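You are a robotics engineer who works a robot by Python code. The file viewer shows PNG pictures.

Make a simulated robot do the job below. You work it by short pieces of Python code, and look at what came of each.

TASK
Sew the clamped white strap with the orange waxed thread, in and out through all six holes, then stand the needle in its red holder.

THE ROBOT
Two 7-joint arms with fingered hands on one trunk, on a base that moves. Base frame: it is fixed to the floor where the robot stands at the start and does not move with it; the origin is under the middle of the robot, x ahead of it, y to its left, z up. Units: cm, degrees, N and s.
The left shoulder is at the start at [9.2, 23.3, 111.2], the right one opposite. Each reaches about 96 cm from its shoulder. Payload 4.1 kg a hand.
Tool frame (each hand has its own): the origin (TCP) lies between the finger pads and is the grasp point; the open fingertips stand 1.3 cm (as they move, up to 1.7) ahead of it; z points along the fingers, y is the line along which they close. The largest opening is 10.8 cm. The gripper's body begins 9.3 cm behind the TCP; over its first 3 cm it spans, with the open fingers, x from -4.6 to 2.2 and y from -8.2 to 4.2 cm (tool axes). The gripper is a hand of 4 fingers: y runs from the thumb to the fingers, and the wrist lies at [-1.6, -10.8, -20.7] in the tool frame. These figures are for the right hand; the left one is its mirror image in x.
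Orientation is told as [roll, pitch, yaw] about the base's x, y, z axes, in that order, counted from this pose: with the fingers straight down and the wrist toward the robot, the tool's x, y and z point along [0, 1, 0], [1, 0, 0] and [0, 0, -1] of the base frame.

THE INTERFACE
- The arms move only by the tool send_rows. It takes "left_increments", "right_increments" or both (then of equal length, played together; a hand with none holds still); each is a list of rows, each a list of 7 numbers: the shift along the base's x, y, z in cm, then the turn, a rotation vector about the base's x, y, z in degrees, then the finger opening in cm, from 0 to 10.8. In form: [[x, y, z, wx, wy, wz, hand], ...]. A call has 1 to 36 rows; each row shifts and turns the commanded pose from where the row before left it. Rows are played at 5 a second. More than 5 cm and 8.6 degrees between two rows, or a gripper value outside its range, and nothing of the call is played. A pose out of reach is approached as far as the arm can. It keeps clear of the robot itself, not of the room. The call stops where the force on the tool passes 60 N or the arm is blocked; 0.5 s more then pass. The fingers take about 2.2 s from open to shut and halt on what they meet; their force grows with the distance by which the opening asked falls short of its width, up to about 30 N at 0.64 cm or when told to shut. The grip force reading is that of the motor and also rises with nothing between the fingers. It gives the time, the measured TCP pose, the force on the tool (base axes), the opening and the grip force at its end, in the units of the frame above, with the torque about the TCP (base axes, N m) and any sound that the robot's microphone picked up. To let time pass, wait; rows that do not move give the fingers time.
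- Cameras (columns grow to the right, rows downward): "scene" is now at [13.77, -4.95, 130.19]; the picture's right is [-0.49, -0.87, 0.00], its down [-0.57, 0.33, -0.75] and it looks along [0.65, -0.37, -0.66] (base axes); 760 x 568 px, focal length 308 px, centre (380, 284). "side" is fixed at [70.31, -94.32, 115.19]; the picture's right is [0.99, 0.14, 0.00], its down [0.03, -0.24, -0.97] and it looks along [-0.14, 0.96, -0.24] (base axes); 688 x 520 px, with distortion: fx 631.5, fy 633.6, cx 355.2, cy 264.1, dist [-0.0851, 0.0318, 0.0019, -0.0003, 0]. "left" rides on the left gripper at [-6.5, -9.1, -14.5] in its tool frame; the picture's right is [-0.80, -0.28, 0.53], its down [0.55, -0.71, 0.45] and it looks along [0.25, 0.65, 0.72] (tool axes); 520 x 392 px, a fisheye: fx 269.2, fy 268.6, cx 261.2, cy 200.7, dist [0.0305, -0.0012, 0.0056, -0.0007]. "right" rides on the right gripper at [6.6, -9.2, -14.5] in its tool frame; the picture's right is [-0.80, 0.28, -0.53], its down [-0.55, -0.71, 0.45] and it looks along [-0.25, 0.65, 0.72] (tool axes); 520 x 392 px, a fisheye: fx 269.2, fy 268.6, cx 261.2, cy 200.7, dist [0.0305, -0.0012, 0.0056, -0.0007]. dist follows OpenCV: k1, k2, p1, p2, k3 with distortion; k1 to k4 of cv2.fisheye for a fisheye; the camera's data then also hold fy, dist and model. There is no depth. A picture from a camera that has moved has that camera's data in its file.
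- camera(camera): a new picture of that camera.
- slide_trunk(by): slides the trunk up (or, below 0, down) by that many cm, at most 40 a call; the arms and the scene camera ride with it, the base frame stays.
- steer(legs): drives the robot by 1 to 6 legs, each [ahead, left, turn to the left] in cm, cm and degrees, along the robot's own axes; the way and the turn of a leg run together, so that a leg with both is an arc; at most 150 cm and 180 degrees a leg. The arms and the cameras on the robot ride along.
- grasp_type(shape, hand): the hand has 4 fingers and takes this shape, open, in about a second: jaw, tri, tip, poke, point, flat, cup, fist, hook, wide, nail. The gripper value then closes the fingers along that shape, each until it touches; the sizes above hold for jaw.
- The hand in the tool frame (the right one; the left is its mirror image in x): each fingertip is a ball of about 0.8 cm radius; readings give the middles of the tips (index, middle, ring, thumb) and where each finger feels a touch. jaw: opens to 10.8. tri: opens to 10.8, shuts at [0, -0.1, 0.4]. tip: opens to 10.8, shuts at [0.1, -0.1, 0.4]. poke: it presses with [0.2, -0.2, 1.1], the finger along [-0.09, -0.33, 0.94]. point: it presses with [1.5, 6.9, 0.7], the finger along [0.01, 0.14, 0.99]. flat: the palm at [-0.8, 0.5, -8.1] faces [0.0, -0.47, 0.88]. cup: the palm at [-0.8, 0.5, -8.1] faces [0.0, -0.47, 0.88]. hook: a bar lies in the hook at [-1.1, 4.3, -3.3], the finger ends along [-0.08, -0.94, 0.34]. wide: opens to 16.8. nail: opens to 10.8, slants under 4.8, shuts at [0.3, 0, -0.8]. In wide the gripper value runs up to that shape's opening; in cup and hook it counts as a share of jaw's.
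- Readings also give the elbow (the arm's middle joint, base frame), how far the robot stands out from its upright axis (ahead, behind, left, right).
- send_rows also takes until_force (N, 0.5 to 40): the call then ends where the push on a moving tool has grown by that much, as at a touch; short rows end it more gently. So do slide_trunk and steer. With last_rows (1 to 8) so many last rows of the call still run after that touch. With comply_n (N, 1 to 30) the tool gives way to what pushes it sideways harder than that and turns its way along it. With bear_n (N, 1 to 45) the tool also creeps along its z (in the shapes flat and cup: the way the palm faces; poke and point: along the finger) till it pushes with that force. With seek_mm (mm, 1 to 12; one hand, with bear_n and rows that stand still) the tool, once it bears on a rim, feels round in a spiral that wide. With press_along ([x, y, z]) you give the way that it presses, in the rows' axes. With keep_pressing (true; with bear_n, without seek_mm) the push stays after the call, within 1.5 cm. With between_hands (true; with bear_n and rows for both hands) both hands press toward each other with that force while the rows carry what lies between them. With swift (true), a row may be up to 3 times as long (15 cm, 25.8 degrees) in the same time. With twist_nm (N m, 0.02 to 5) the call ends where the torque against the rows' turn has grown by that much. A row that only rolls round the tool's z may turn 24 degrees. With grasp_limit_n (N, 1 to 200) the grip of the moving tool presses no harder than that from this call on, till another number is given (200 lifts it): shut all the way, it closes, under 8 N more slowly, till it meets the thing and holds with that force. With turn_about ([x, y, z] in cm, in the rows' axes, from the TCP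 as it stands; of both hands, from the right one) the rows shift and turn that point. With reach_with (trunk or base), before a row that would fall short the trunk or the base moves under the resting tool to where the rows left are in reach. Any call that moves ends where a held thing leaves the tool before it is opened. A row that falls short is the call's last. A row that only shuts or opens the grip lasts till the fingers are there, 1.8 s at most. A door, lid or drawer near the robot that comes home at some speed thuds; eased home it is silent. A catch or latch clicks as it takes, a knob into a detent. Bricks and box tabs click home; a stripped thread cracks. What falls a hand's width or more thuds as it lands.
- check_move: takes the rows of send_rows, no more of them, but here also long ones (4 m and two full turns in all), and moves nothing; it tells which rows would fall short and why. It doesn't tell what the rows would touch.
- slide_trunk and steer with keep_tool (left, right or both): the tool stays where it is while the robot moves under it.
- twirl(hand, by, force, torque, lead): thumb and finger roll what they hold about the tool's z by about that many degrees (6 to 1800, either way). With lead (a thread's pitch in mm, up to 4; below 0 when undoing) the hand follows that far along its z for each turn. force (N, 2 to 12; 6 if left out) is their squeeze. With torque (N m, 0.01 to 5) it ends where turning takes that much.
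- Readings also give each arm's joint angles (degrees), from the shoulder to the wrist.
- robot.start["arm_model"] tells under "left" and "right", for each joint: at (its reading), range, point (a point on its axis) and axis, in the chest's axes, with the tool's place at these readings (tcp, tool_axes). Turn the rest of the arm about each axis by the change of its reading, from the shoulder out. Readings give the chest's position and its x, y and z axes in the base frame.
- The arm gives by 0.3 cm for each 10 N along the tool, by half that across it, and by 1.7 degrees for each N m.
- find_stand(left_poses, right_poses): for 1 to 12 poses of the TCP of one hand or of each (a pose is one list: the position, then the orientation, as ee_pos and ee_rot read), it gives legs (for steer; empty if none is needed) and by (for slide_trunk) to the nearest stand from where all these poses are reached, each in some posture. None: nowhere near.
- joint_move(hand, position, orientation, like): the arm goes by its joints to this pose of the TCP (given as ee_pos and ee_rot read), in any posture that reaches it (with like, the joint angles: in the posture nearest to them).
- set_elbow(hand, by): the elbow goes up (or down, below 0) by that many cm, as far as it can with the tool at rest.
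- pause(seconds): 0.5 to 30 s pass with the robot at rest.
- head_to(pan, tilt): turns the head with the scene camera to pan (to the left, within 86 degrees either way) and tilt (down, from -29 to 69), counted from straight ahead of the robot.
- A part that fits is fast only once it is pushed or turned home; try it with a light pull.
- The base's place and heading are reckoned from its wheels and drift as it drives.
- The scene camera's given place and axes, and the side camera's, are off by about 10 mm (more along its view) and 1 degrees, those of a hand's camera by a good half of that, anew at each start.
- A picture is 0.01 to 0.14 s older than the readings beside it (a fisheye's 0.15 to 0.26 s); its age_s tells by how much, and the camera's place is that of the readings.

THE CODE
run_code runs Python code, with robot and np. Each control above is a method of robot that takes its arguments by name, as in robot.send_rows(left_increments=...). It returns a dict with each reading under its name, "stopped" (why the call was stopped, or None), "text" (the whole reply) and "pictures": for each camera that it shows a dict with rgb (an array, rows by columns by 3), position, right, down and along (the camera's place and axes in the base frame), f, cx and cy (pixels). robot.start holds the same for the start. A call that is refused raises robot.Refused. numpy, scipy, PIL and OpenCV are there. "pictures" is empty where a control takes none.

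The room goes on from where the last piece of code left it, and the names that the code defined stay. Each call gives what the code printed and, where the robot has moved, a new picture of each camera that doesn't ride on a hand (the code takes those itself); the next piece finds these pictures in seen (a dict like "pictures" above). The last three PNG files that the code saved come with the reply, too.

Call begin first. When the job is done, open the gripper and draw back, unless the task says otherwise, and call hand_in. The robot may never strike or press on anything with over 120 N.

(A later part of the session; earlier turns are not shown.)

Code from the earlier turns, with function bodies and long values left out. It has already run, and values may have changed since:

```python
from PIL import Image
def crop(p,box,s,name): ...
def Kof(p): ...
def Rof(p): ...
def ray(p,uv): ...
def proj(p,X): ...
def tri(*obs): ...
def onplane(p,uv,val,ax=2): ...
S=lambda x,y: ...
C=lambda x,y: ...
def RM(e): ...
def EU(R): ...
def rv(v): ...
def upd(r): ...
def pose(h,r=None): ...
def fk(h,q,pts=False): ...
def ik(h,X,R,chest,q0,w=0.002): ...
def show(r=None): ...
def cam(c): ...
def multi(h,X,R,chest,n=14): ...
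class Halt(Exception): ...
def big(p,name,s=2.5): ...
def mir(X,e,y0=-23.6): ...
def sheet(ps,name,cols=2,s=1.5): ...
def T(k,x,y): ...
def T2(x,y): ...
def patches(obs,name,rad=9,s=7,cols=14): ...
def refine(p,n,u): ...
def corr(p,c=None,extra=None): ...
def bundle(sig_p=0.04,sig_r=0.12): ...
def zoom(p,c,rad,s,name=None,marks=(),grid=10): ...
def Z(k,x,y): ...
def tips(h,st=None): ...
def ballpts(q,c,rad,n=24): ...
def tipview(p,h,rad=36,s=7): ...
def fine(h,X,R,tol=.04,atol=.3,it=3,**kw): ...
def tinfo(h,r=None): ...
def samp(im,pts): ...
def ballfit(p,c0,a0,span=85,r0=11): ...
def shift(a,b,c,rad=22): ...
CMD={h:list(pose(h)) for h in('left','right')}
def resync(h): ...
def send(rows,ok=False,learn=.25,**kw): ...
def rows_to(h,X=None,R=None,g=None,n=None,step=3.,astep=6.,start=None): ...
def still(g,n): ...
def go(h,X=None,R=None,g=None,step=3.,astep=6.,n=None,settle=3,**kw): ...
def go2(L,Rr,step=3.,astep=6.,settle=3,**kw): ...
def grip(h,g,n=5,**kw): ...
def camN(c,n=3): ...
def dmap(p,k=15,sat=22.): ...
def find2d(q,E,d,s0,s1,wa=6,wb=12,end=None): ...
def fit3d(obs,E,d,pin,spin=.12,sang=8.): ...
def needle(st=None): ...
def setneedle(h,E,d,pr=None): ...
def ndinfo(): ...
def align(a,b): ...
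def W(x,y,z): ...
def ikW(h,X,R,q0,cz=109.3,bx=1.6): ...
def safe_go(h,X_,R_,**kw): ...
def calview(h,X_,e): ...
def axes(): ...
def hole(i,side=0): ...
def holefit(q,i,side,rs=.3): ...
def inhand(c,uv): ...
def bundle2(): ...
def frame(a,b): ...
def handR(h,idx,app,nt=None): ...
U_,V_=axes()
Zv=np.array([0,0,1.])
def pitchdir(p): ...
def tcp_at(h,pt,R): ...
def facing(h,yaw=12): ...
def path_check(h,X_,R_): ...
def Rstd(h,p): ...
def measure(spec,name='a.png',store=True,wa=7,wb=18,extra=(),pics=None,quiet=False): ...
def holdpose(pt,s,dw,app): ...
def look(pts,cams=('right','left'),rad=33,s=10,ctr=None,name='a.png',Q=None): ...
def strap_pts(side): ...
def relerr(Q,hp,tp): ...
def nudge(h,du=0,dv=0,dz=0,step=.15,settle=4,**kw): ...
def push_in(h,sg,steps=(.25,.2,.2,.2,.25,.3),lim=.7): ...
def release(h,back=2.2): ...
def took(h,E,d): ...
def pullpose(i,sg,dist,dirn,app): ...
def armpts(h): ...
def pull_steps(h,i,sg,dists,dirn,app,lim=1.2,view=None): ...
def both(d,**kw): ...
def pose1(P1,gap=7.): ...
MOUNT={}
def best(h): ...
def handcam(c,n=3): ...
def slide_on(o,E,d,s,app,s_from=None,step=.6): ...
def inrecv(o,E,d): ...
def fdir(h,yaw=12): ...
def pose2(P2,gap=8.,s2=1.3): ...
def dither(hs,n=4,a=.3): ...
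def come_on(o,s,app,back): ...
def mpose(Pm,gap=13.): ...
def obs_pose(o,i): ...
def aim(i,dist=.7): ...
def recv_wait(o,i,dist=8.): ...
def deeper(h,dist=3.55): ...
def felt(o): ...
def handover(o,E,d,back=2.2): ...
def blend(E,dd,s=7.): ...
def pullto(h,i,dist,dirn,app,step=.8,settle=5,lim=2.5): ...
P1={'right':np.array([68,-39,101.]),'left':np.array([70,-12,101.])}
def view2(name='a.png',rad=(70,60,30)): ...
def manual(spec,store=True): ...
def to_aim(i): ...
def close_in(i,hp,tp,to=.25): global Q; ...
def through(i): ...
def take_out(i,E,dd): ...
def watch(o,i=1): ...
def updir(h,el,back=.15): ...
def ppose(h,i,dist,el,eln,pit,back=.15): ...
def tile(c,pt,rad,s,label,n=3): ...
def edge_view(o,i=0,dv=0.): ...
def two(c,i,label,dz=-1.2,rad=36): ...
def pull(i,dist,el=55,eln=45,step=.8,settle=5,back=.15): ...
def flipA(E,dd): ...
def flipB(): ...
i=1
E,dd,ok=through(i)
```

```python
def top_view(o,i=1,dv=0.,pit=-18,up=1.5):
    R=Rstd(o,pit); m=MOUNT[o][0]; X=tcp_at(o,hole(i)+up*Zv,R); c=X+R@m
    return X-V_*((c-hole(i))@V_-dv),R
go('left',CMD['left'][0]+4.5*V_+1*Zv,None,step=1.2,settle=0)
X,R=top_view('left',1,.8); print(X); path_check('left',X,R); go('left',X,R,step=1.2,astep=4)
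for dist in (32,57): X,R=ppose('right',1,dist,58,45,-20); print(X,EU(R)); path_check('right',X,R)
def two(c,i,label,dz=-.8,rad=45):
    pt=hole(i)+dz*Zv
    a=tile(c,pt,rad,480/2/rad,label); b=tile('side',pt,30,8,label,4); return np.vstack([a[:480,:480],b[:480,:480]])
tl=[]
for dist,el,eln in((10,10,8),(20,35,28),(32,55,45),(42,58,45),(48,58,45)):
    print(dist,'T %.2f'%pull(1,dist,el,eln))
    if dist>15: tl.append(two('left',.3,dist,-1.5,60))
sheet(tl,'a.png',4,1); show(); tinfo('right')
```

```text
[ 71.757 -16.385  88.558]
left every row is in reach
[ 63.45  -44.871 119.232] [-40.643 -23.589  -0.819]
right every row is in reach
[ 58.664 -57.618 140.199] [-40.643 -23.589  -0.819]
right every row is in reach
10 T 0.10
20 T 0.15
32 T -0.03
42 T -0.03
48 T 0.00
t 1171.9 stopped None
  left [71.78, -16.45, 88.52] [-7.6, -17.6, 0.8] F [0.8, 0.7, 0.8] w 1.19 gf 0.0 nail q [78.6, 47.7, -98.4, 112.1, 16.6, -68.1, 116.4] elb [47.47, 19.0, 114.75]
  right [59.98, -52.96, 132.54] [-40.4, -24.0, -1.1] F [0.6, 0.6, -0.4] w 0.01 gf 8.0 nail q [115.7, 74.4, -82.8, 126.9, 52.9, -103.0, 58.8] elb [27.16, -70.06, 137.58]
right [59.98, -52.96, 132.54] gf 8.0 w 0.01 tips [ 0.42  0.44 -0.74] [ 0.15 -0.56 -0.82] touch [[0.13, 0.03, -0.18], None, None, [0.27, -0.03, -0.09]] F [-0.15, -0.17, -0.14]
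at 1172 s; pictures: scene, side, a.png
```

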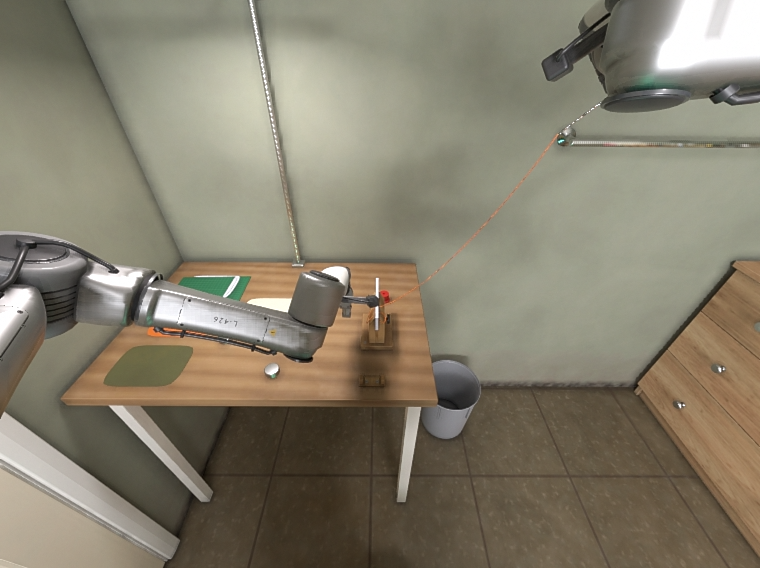

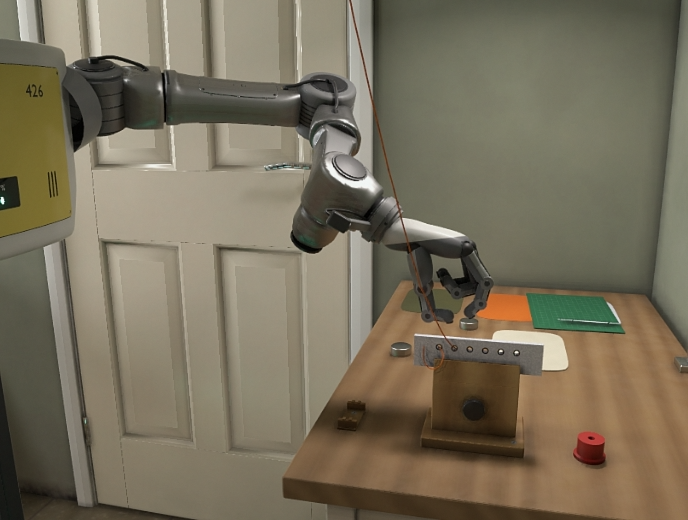

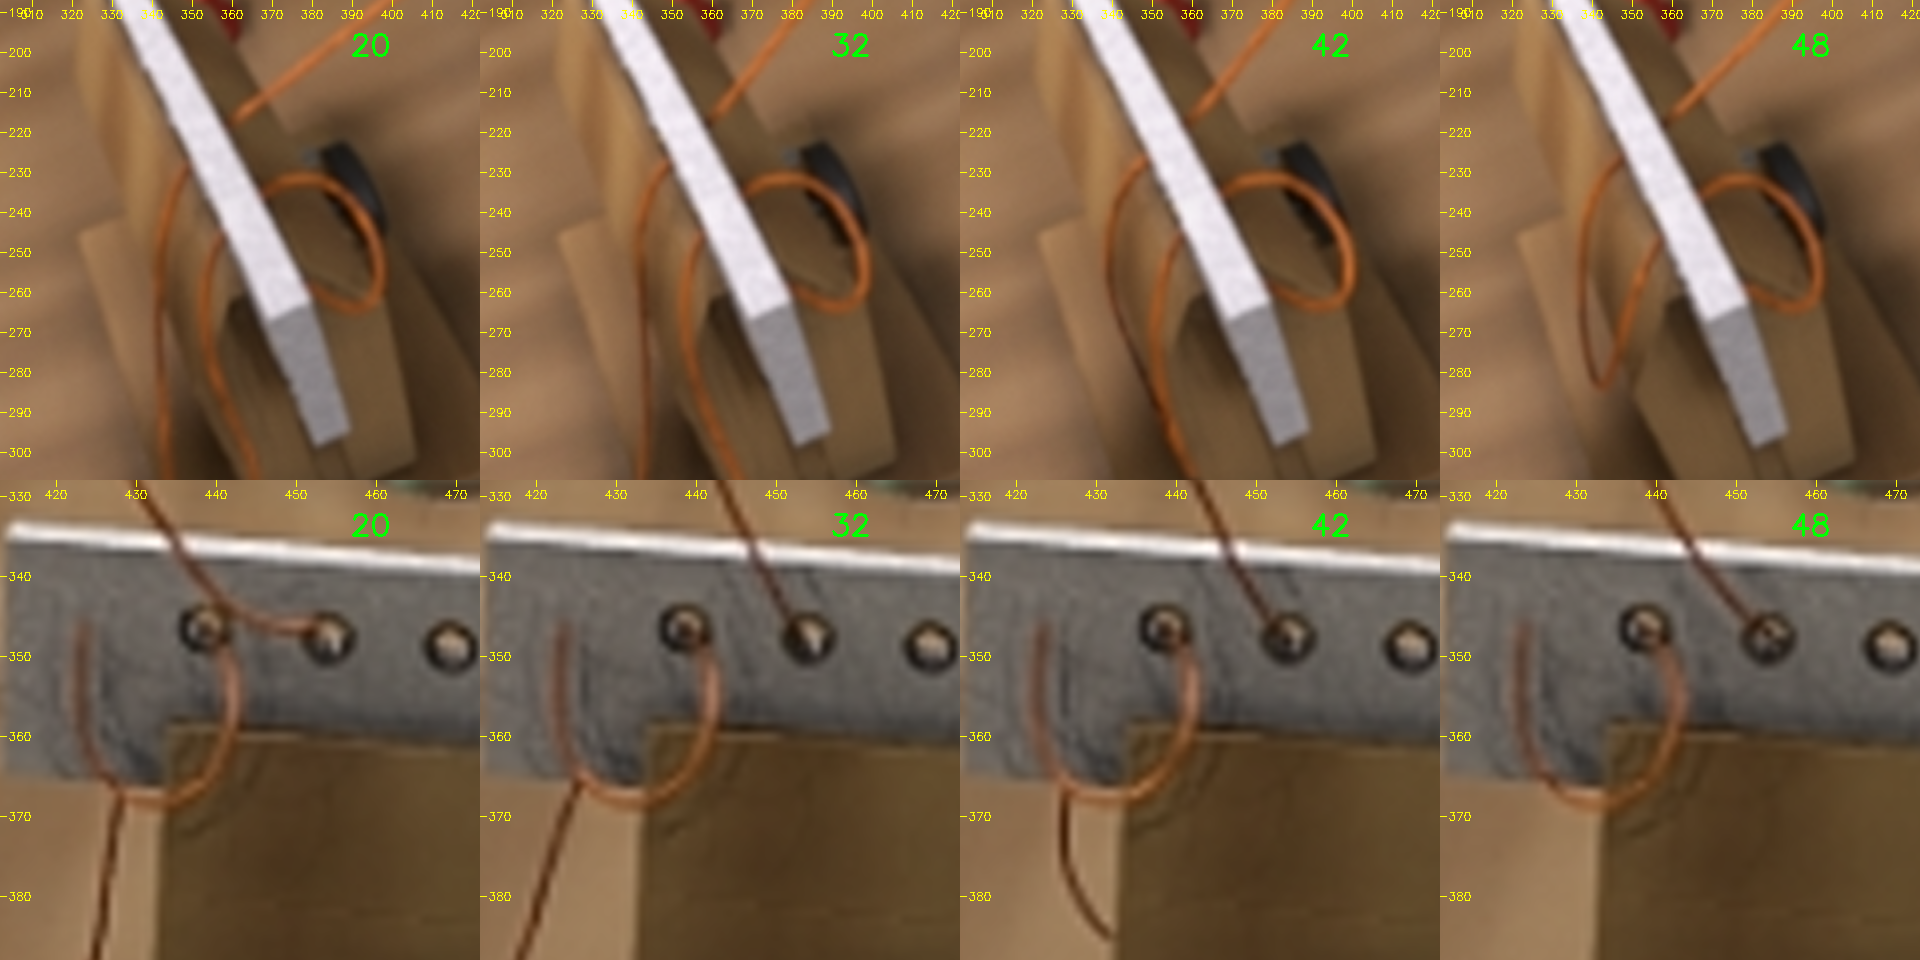

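```python
tl=[]
for dist in(50,52,53,54):
    print(dist,'T %.2f'%pull(1,dist,58,45,step=.3,settle=8)); tl.append(two('left',.2,dist,-.6,40))
sheet(tl,'a.png',4,1); tinfo('right')
```

```text
50 T -0.01
52 T 0.00
53 T 0.05
54 T -0.06
right [58.67, -55.89, 137.54] gf 8.4 w 0.01 tips [ 0.42  0.44 -0.74] [ 0.15 -0.56 -0.82] touch [[0.21, -0.05, -0.16], None, None, [0.19, -0.09, 0.05]] F [0.08, -0.09, 0.03]
at 1185 s; pictures: scene, side, a.png
```

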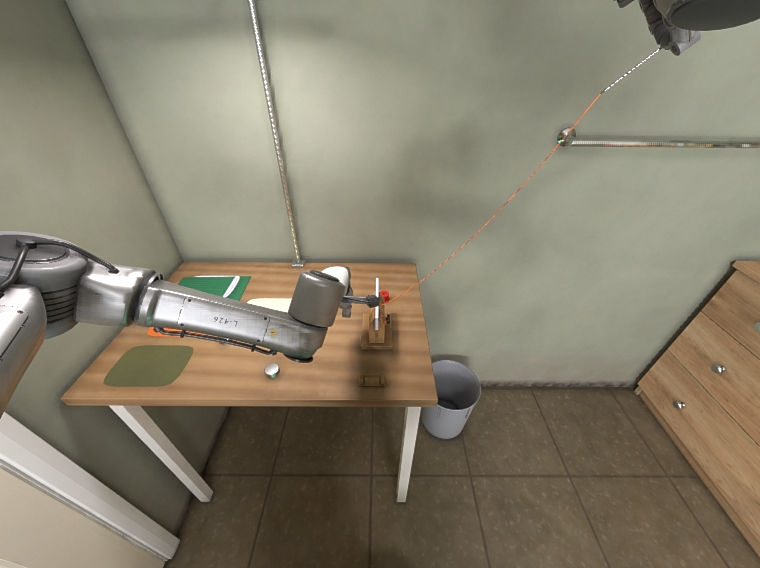

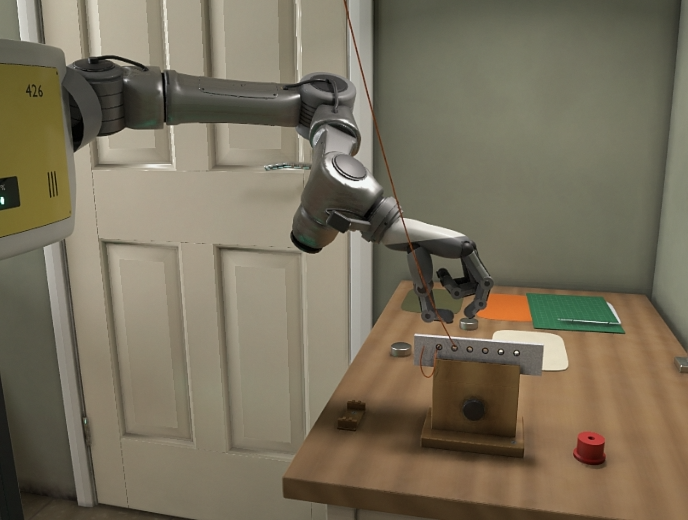

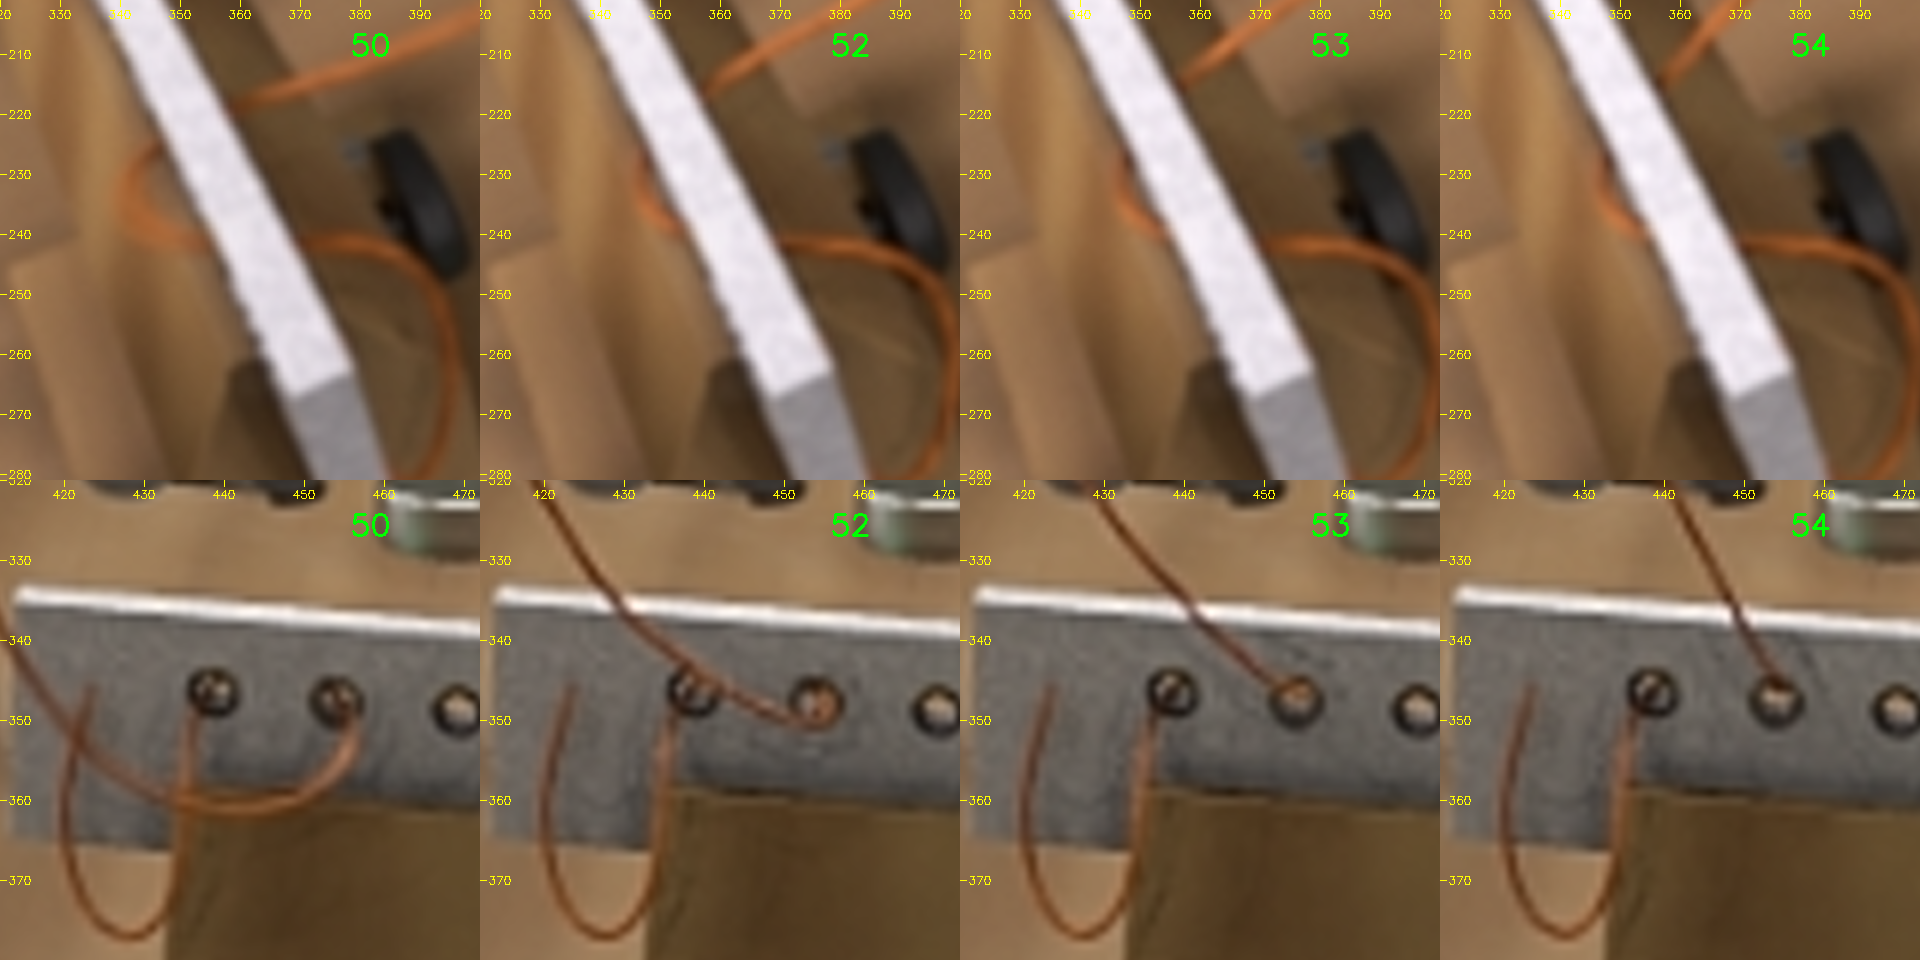

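```python
tl=[]
for dist in(54.5,55,55.5,56):
    print(dist,'T %.2f'%pull(1,dist,58,45,step=.2,settle=12)); tl.append(two('left',-.2,dist,-1,45))
sheet(tl,'a.png',4,1); tinfo('right')
```

```text
54.5 T 0.06
55 T -0.00
55.5 T -0.04
56 T -0.09
right [58.39, -56.98, 139.31] gf 8.3 w 0.01 tips [ 0.42  0.44 -0.74] [ 0.15 -0.56 -0.82] touch [[0.19, -0.03, -0.11], None, None, [0.19, -0.1, 0.0]] F [-0.04, -0.05, 0.07]
at 1198 s; pictures: scene, side, a.png
```

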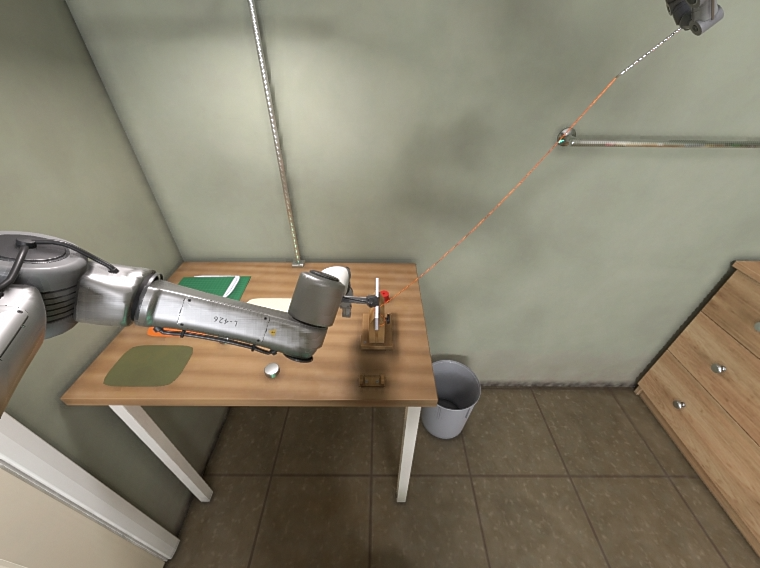

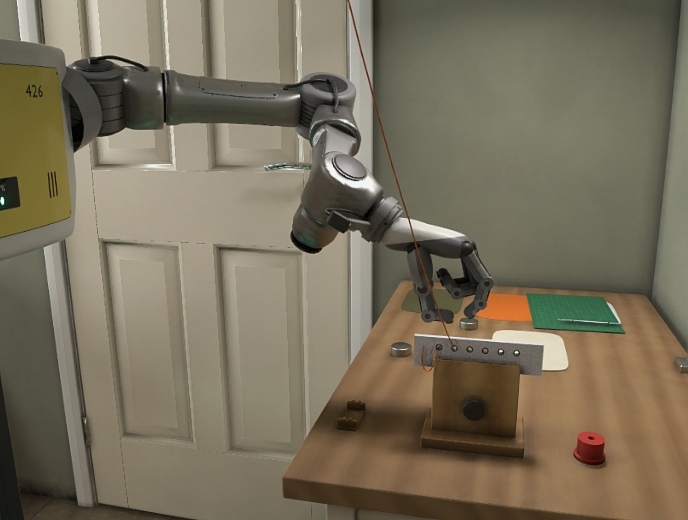

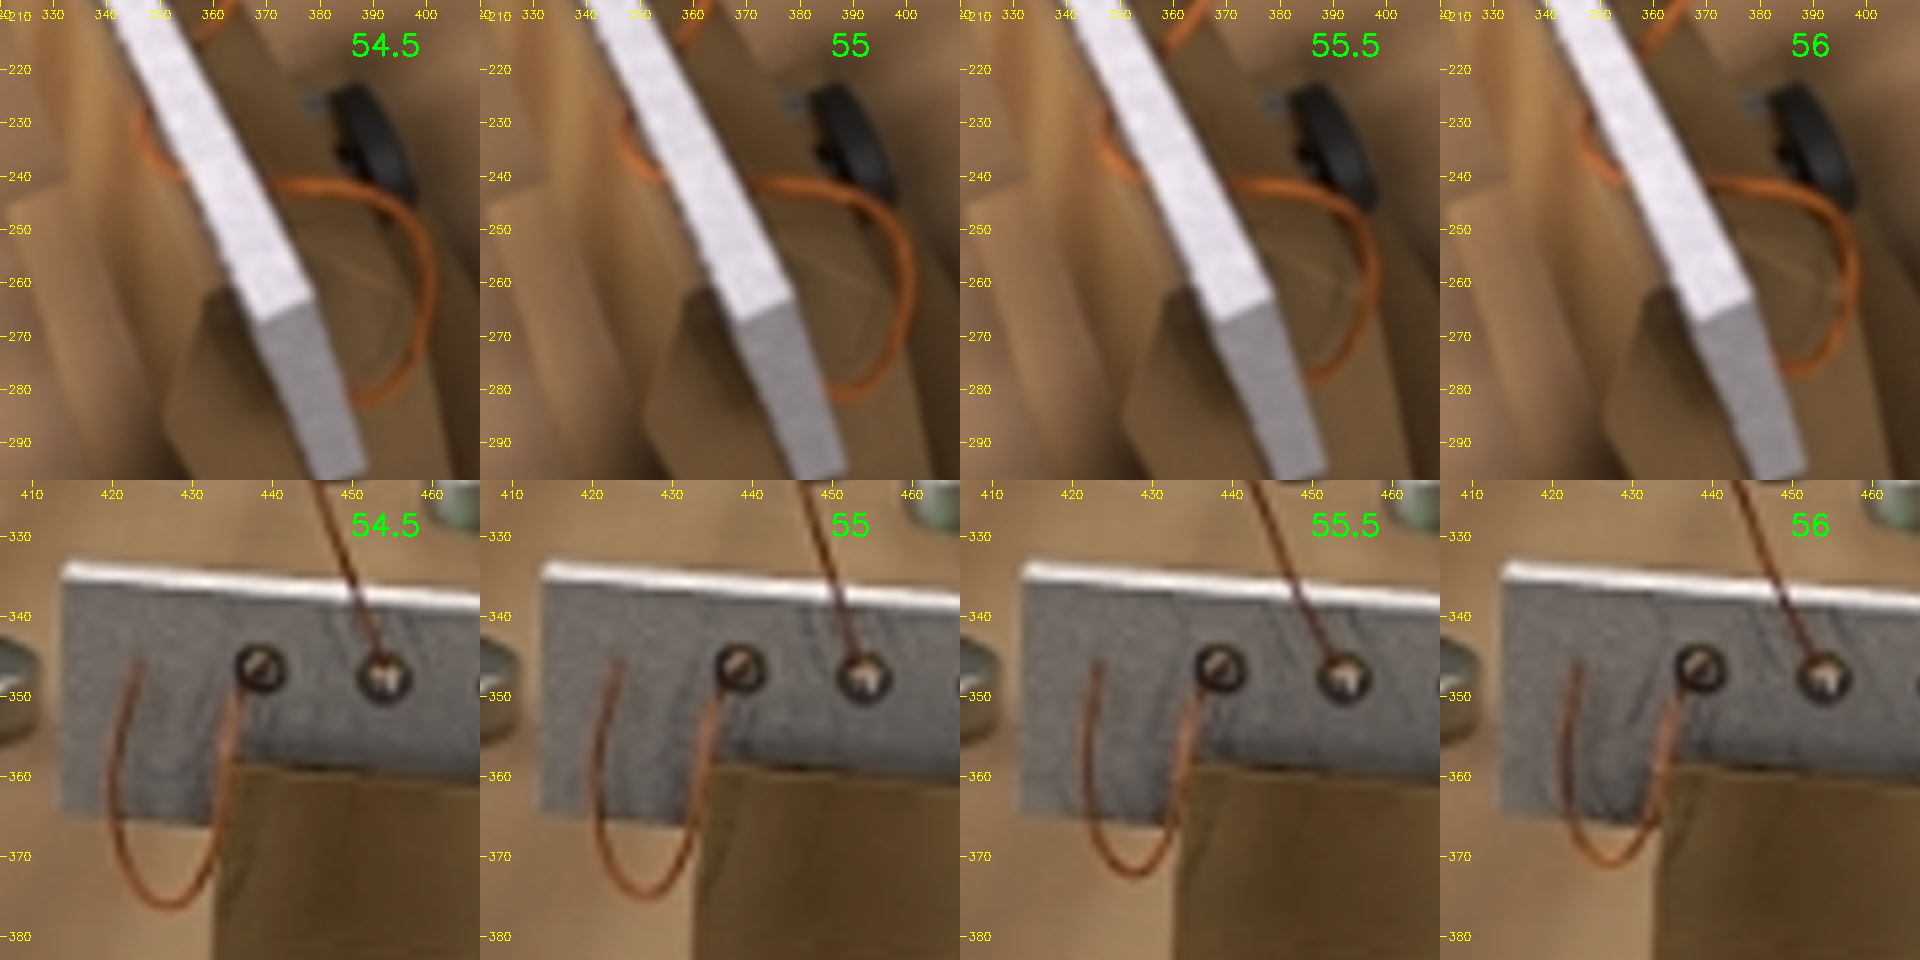

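```python
pull(1,40,58,45,step=1.,settle=0)
d=pose1(P1['right']); path_check('right',*d['right']); go('right',*d['right'],step=1.2,astep=3,settle=3); t2=two('left',.2,'p1',-1,60)
Image.fromarray(t2).save('b.png')
go('left',CMD['left'][0]+[-2,0,12],None,step=2,settle=0); path_check('left',*d['left']); go('left',*d['left'],step=1.5,astep=4,settle=5); dither(['left','right'],2); tinfo('right')
E0,d0=needle(); E,dd=measure([('right',5.8,0,'eye'),('left',5.8,0,'eye')],store=False); print('pred',E0,d0,'meas',E,dd); inrecv('right',E,dd)
```

```text
right every row is in reach
left every row is in reach
dither left [ 0.008 -0.014  0.051]
dither right [ 0.018  0.086 -0.03 ]
right [67.99, -39.1, 100.77] gf 7.4 w 0.01 tips [ 0.42  0.44 -0.74] [ 0.15 -0.56 -0.82] touch [[0.3, -0.01, -0.18], None, None, [0.18, -0.11, -0.08]] F [0.19, 0.05, -0.17]
right score 0.55 [250.432 238.87 ] [167.384 201.634] [167.251 201.574]
left score 0.56 [372.988 198.666] [297.096 243.06 ] [296.9   243.175]
res [ 0.693 -0.125 -0.436  0.007  0.008  0.02  -0.159  0.032  0.026 -0.227  0.043 -0.032]
pred [ 68.627 -31.926 100.978] [-0.086 -0.996 -0.003] meas [ 68.768 -31.853 100.136] [-0.116 -0.988  0.1  ]
needle in right frame: s=7.13 [ 0.28  -0.093 -0.024] want [ 0.28 -0.06 -0.35] dir [-0.98   0.048 -0.191]
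at 1214 s; pictures: scene, side, b.png, a.png
```

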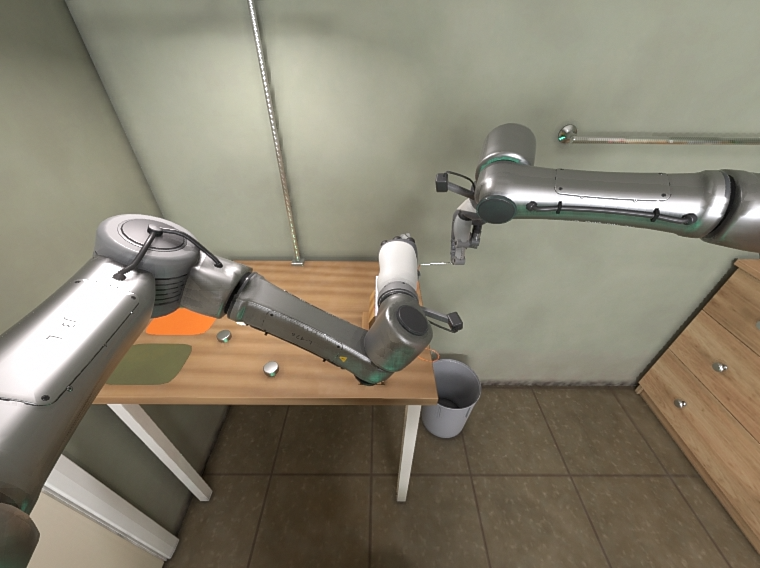

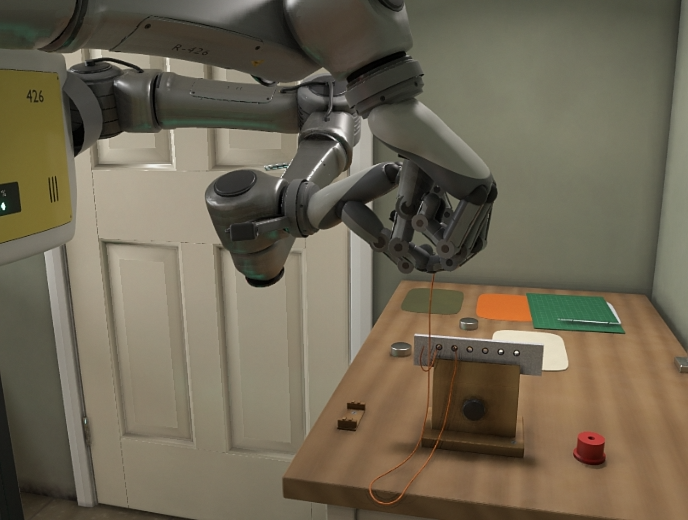

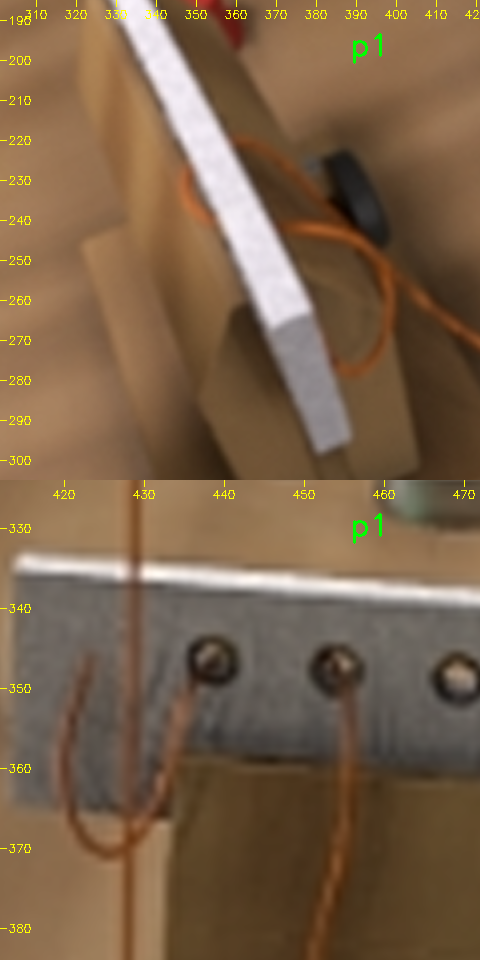

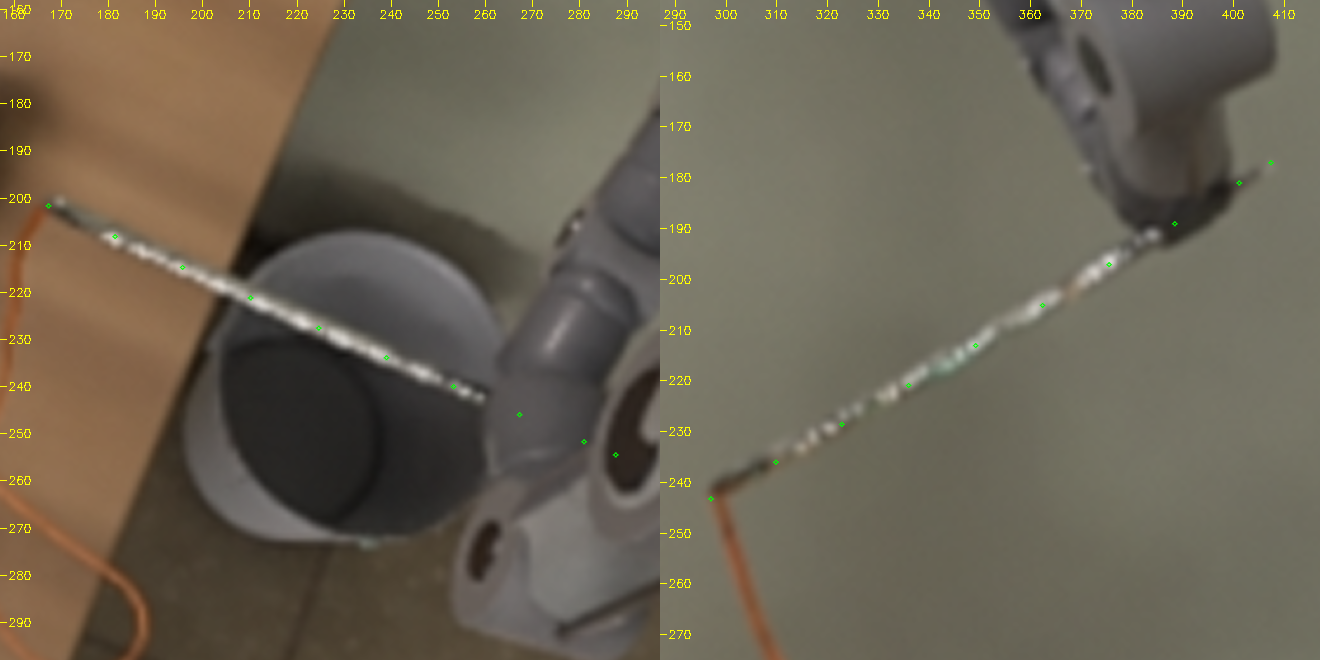

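```python
dd=dd-np.array([0,0,.008]); dd/=np.linalg.norm(dd); E=E+[0,0,.05]
Q=flipA(E,dd)
```

```text
needle in right s=7.19 pinch [ 0.219 -0.088 -0.029] dir [-0.982  0.049 -0.183] slopes y -2.9 z 10.6
needle in left frame: s=4.21 [-0.28  -0.03  -0.356] want [-0.28 -0.06 -0.35] dir [-0.99  -0.101  0.099]
left [68.56, -35.86, 100.28] gf 7.4 w 0.0 tips [-0.31  0.46 -0.65] [-0.21 -0.64 -0.97] touch [[-0.05, 0.08, -0.15], None, None, [0.11, -0.01, -0.07]] F [0.1, 0.35, 0.93]
needle in left s=4.19 pinch [-0.261 -0.027 -0.128] dir [-0.99  -0.101  0.099] slopes y 5.8 z -5.7
left [68.57, -35.87, 100.25] gf 5.2 w 0.0 tips [-0.45  0.41 -0.74] [-0.37 -0.55 -0.77] touch [[-0.21, -0.04, -0.19], None, None, [-0.2, -0.14, -0.1]] F [-0.3, 0.0, 0.4]
left [68.57, -35.88, 100.25] gf 4.8 w 0.0 tips [-0.45  0.41 -0.74] [-0.37 -0.55 -0.77] touch [[-0.21, 0.04, -0.15], None, None, [-0.26, -0.11, -0.11]] F [-0.12, 0.2, 0.05]
left score 0.70 [274.809 240.686] [315.426 220.596] [315.553 220.534]
right score 0.59 [140.795 202.699] [182.13  219.215] None
res [ 0.445  0.021  0.38   0.039 -0.037 -0.017 -0.278  0.083 -0.003  0.222 -0.066]
needle in left s=4.10 pinch [-0.241 -0.075 -0.056] dir [-0.991 -0.042  0.13 ] slopes y 2.5 z -7.5
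left every row is in reach
right every row is in reach
left [67.1, -30.05, 101.55] gf 5.1 w 0.0 tips [-0.34  0.39 -0.71] [-0.37 -0.55 -0.77] touch [[-0.12, -0.01, -0.09], None, None, [-0.23, -0.14, 0.03]] F [0.29, 0.08, 0.2]
at 1233 s; pictures: scene, side, b.png, a.png
```

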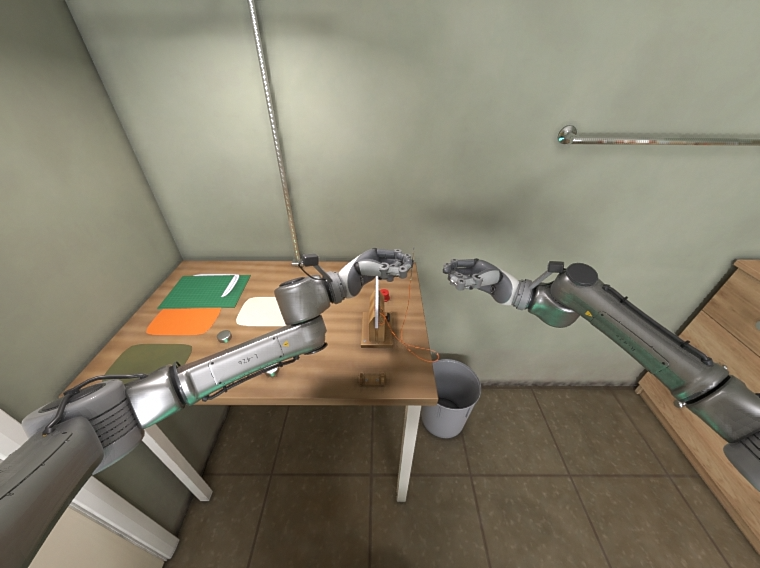

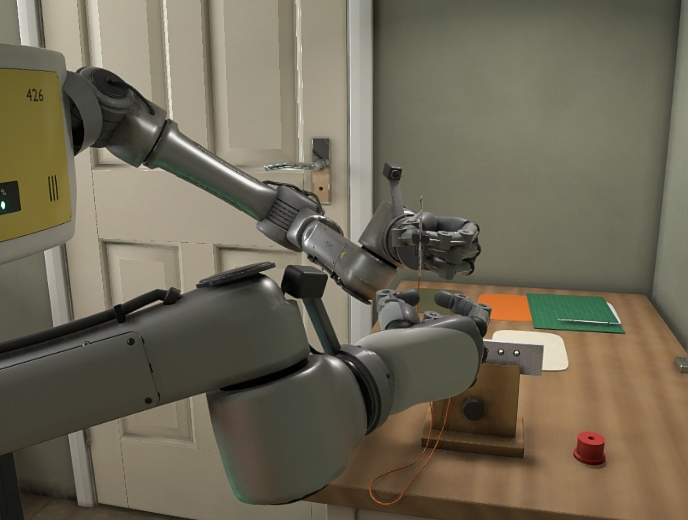

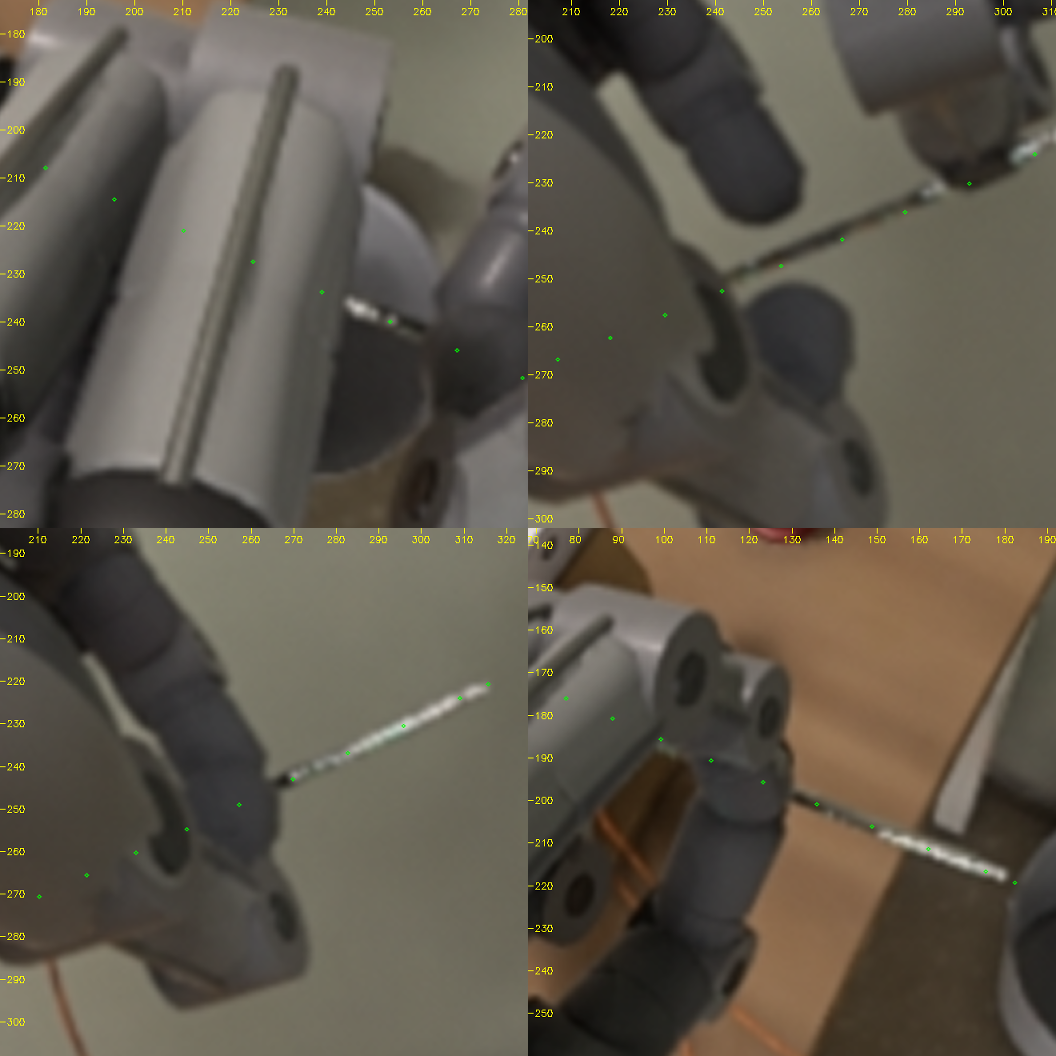

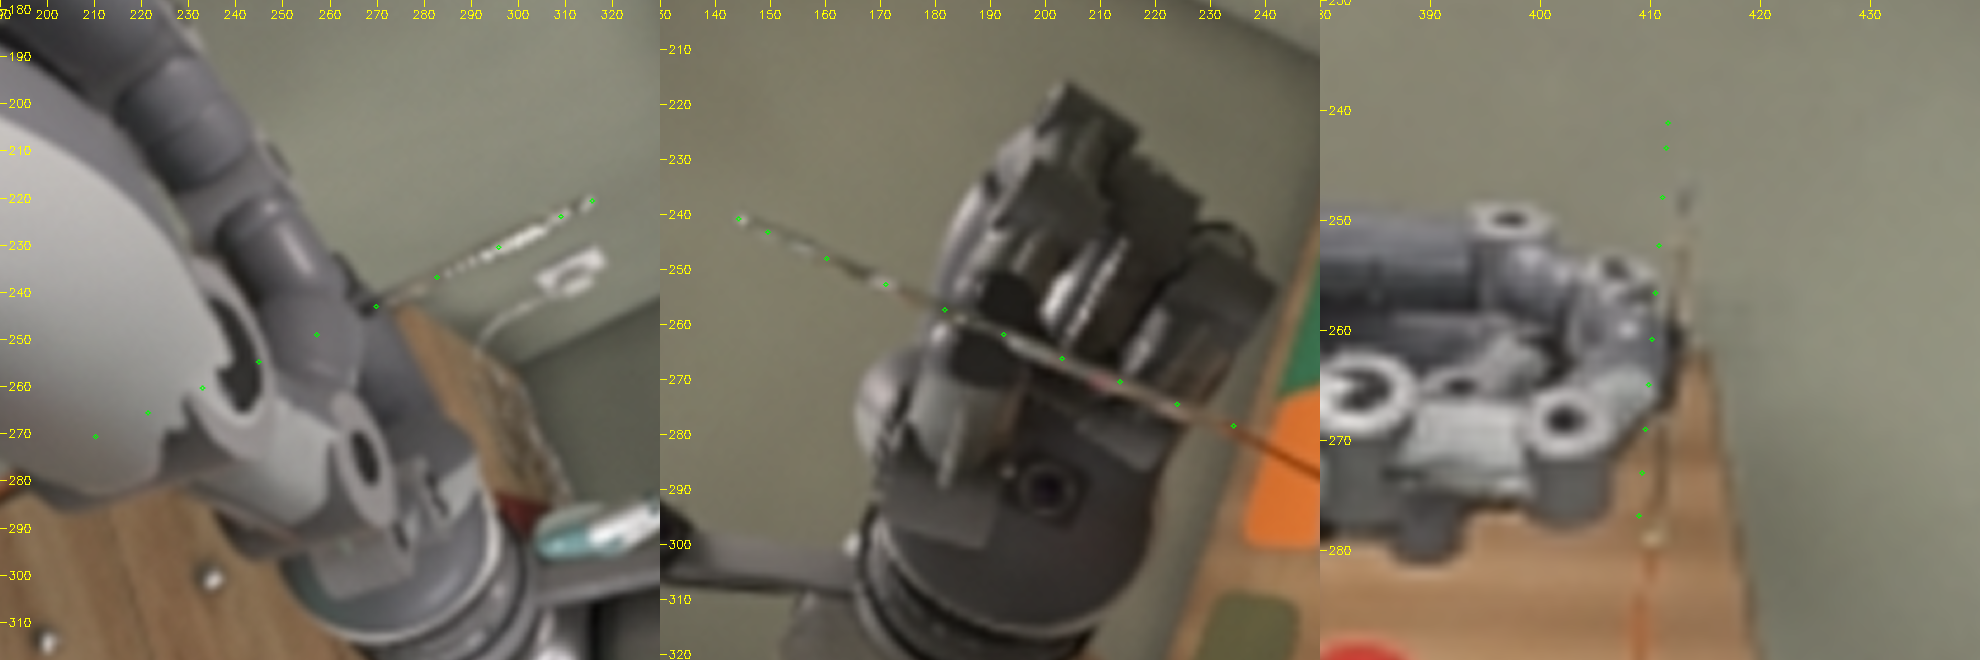

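```python
E,dd=flipB()
```

```text
dither left [ 0.025  0.131 -0.028]
dither right [ 0.051 -0.084 -0.001]
needle in right frame: s=1.36 [ 0.28  -0.084 -0.334] want [ 0.28 -0.06 -0.35] dir [ 0.99  -0.096  0.099]
left [66.98, -30.01, 101.5] gf 5.9 w 0.0 tips [-0.34  0.39 -0.71] [-0.37 -0.55 -0.77] touch [[-0.12, 0.02, -0.13], None, None, [-0.18, -0.1, 0.0]] F [-0.23, -0.15, -0.19]
right [67.14, -29.56, 98.91] gf 5.1 w 0.01 tips [ 0.33  0.54 -0.85] [ 0.14 -0.68 -0.82] touch [[0.16, -0.02, -0.33], None, None, [-0.01, -0.15, -0.19]] F [0.2, -0.26, 0.03]
needle in right s=1.34 pinch [ 0.254 -0.081 -0.107] dir [ 0.99  -0.096  0.099] slopes y -5.6 z 5.7
right [67.13, -29.54, 98.9] gf 7.9 w 0.01 tips [ 0.39  0.35 -0.71] [ 0.16 -0.73 -0.82] touch [[0.13, 0.07, -0.05], None, None, [0.15, -0.13, -0.11]] F [0.2, -0.9, 0.6]
right every row is in reach
left every row is in reach
right [63.25, -33.71, 93.86] gf 7.9 w 0.01 tips [ 0.35  0.37 -0.88] [ 0.21 -0.55 -0.82] touch [[0.16, 0.05, -0.24], None, None, [0.27, -0.09, -0.14]] F [0.06, 0.02, -0.05]
right score 0.34 [253.403 239.287] [170.255 199.479] [168.916 198.838]
left score 0.56 [415.677 173.597] [340.158 216.994] [341.662 216.129]
res [-0.125  0.071  0.436  0.037  0.009  0.005  0.169 -0.054 -1.046  0.015  0.081  1.106]
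needle in right s=1.41 pinch [ 0.228 -0.104 -0.098] dir [ 0.98  -0.012  0.201] slopes y -0.7 z 11.6
at 1257 s; pictures: scene, side, b.png, a.png
```

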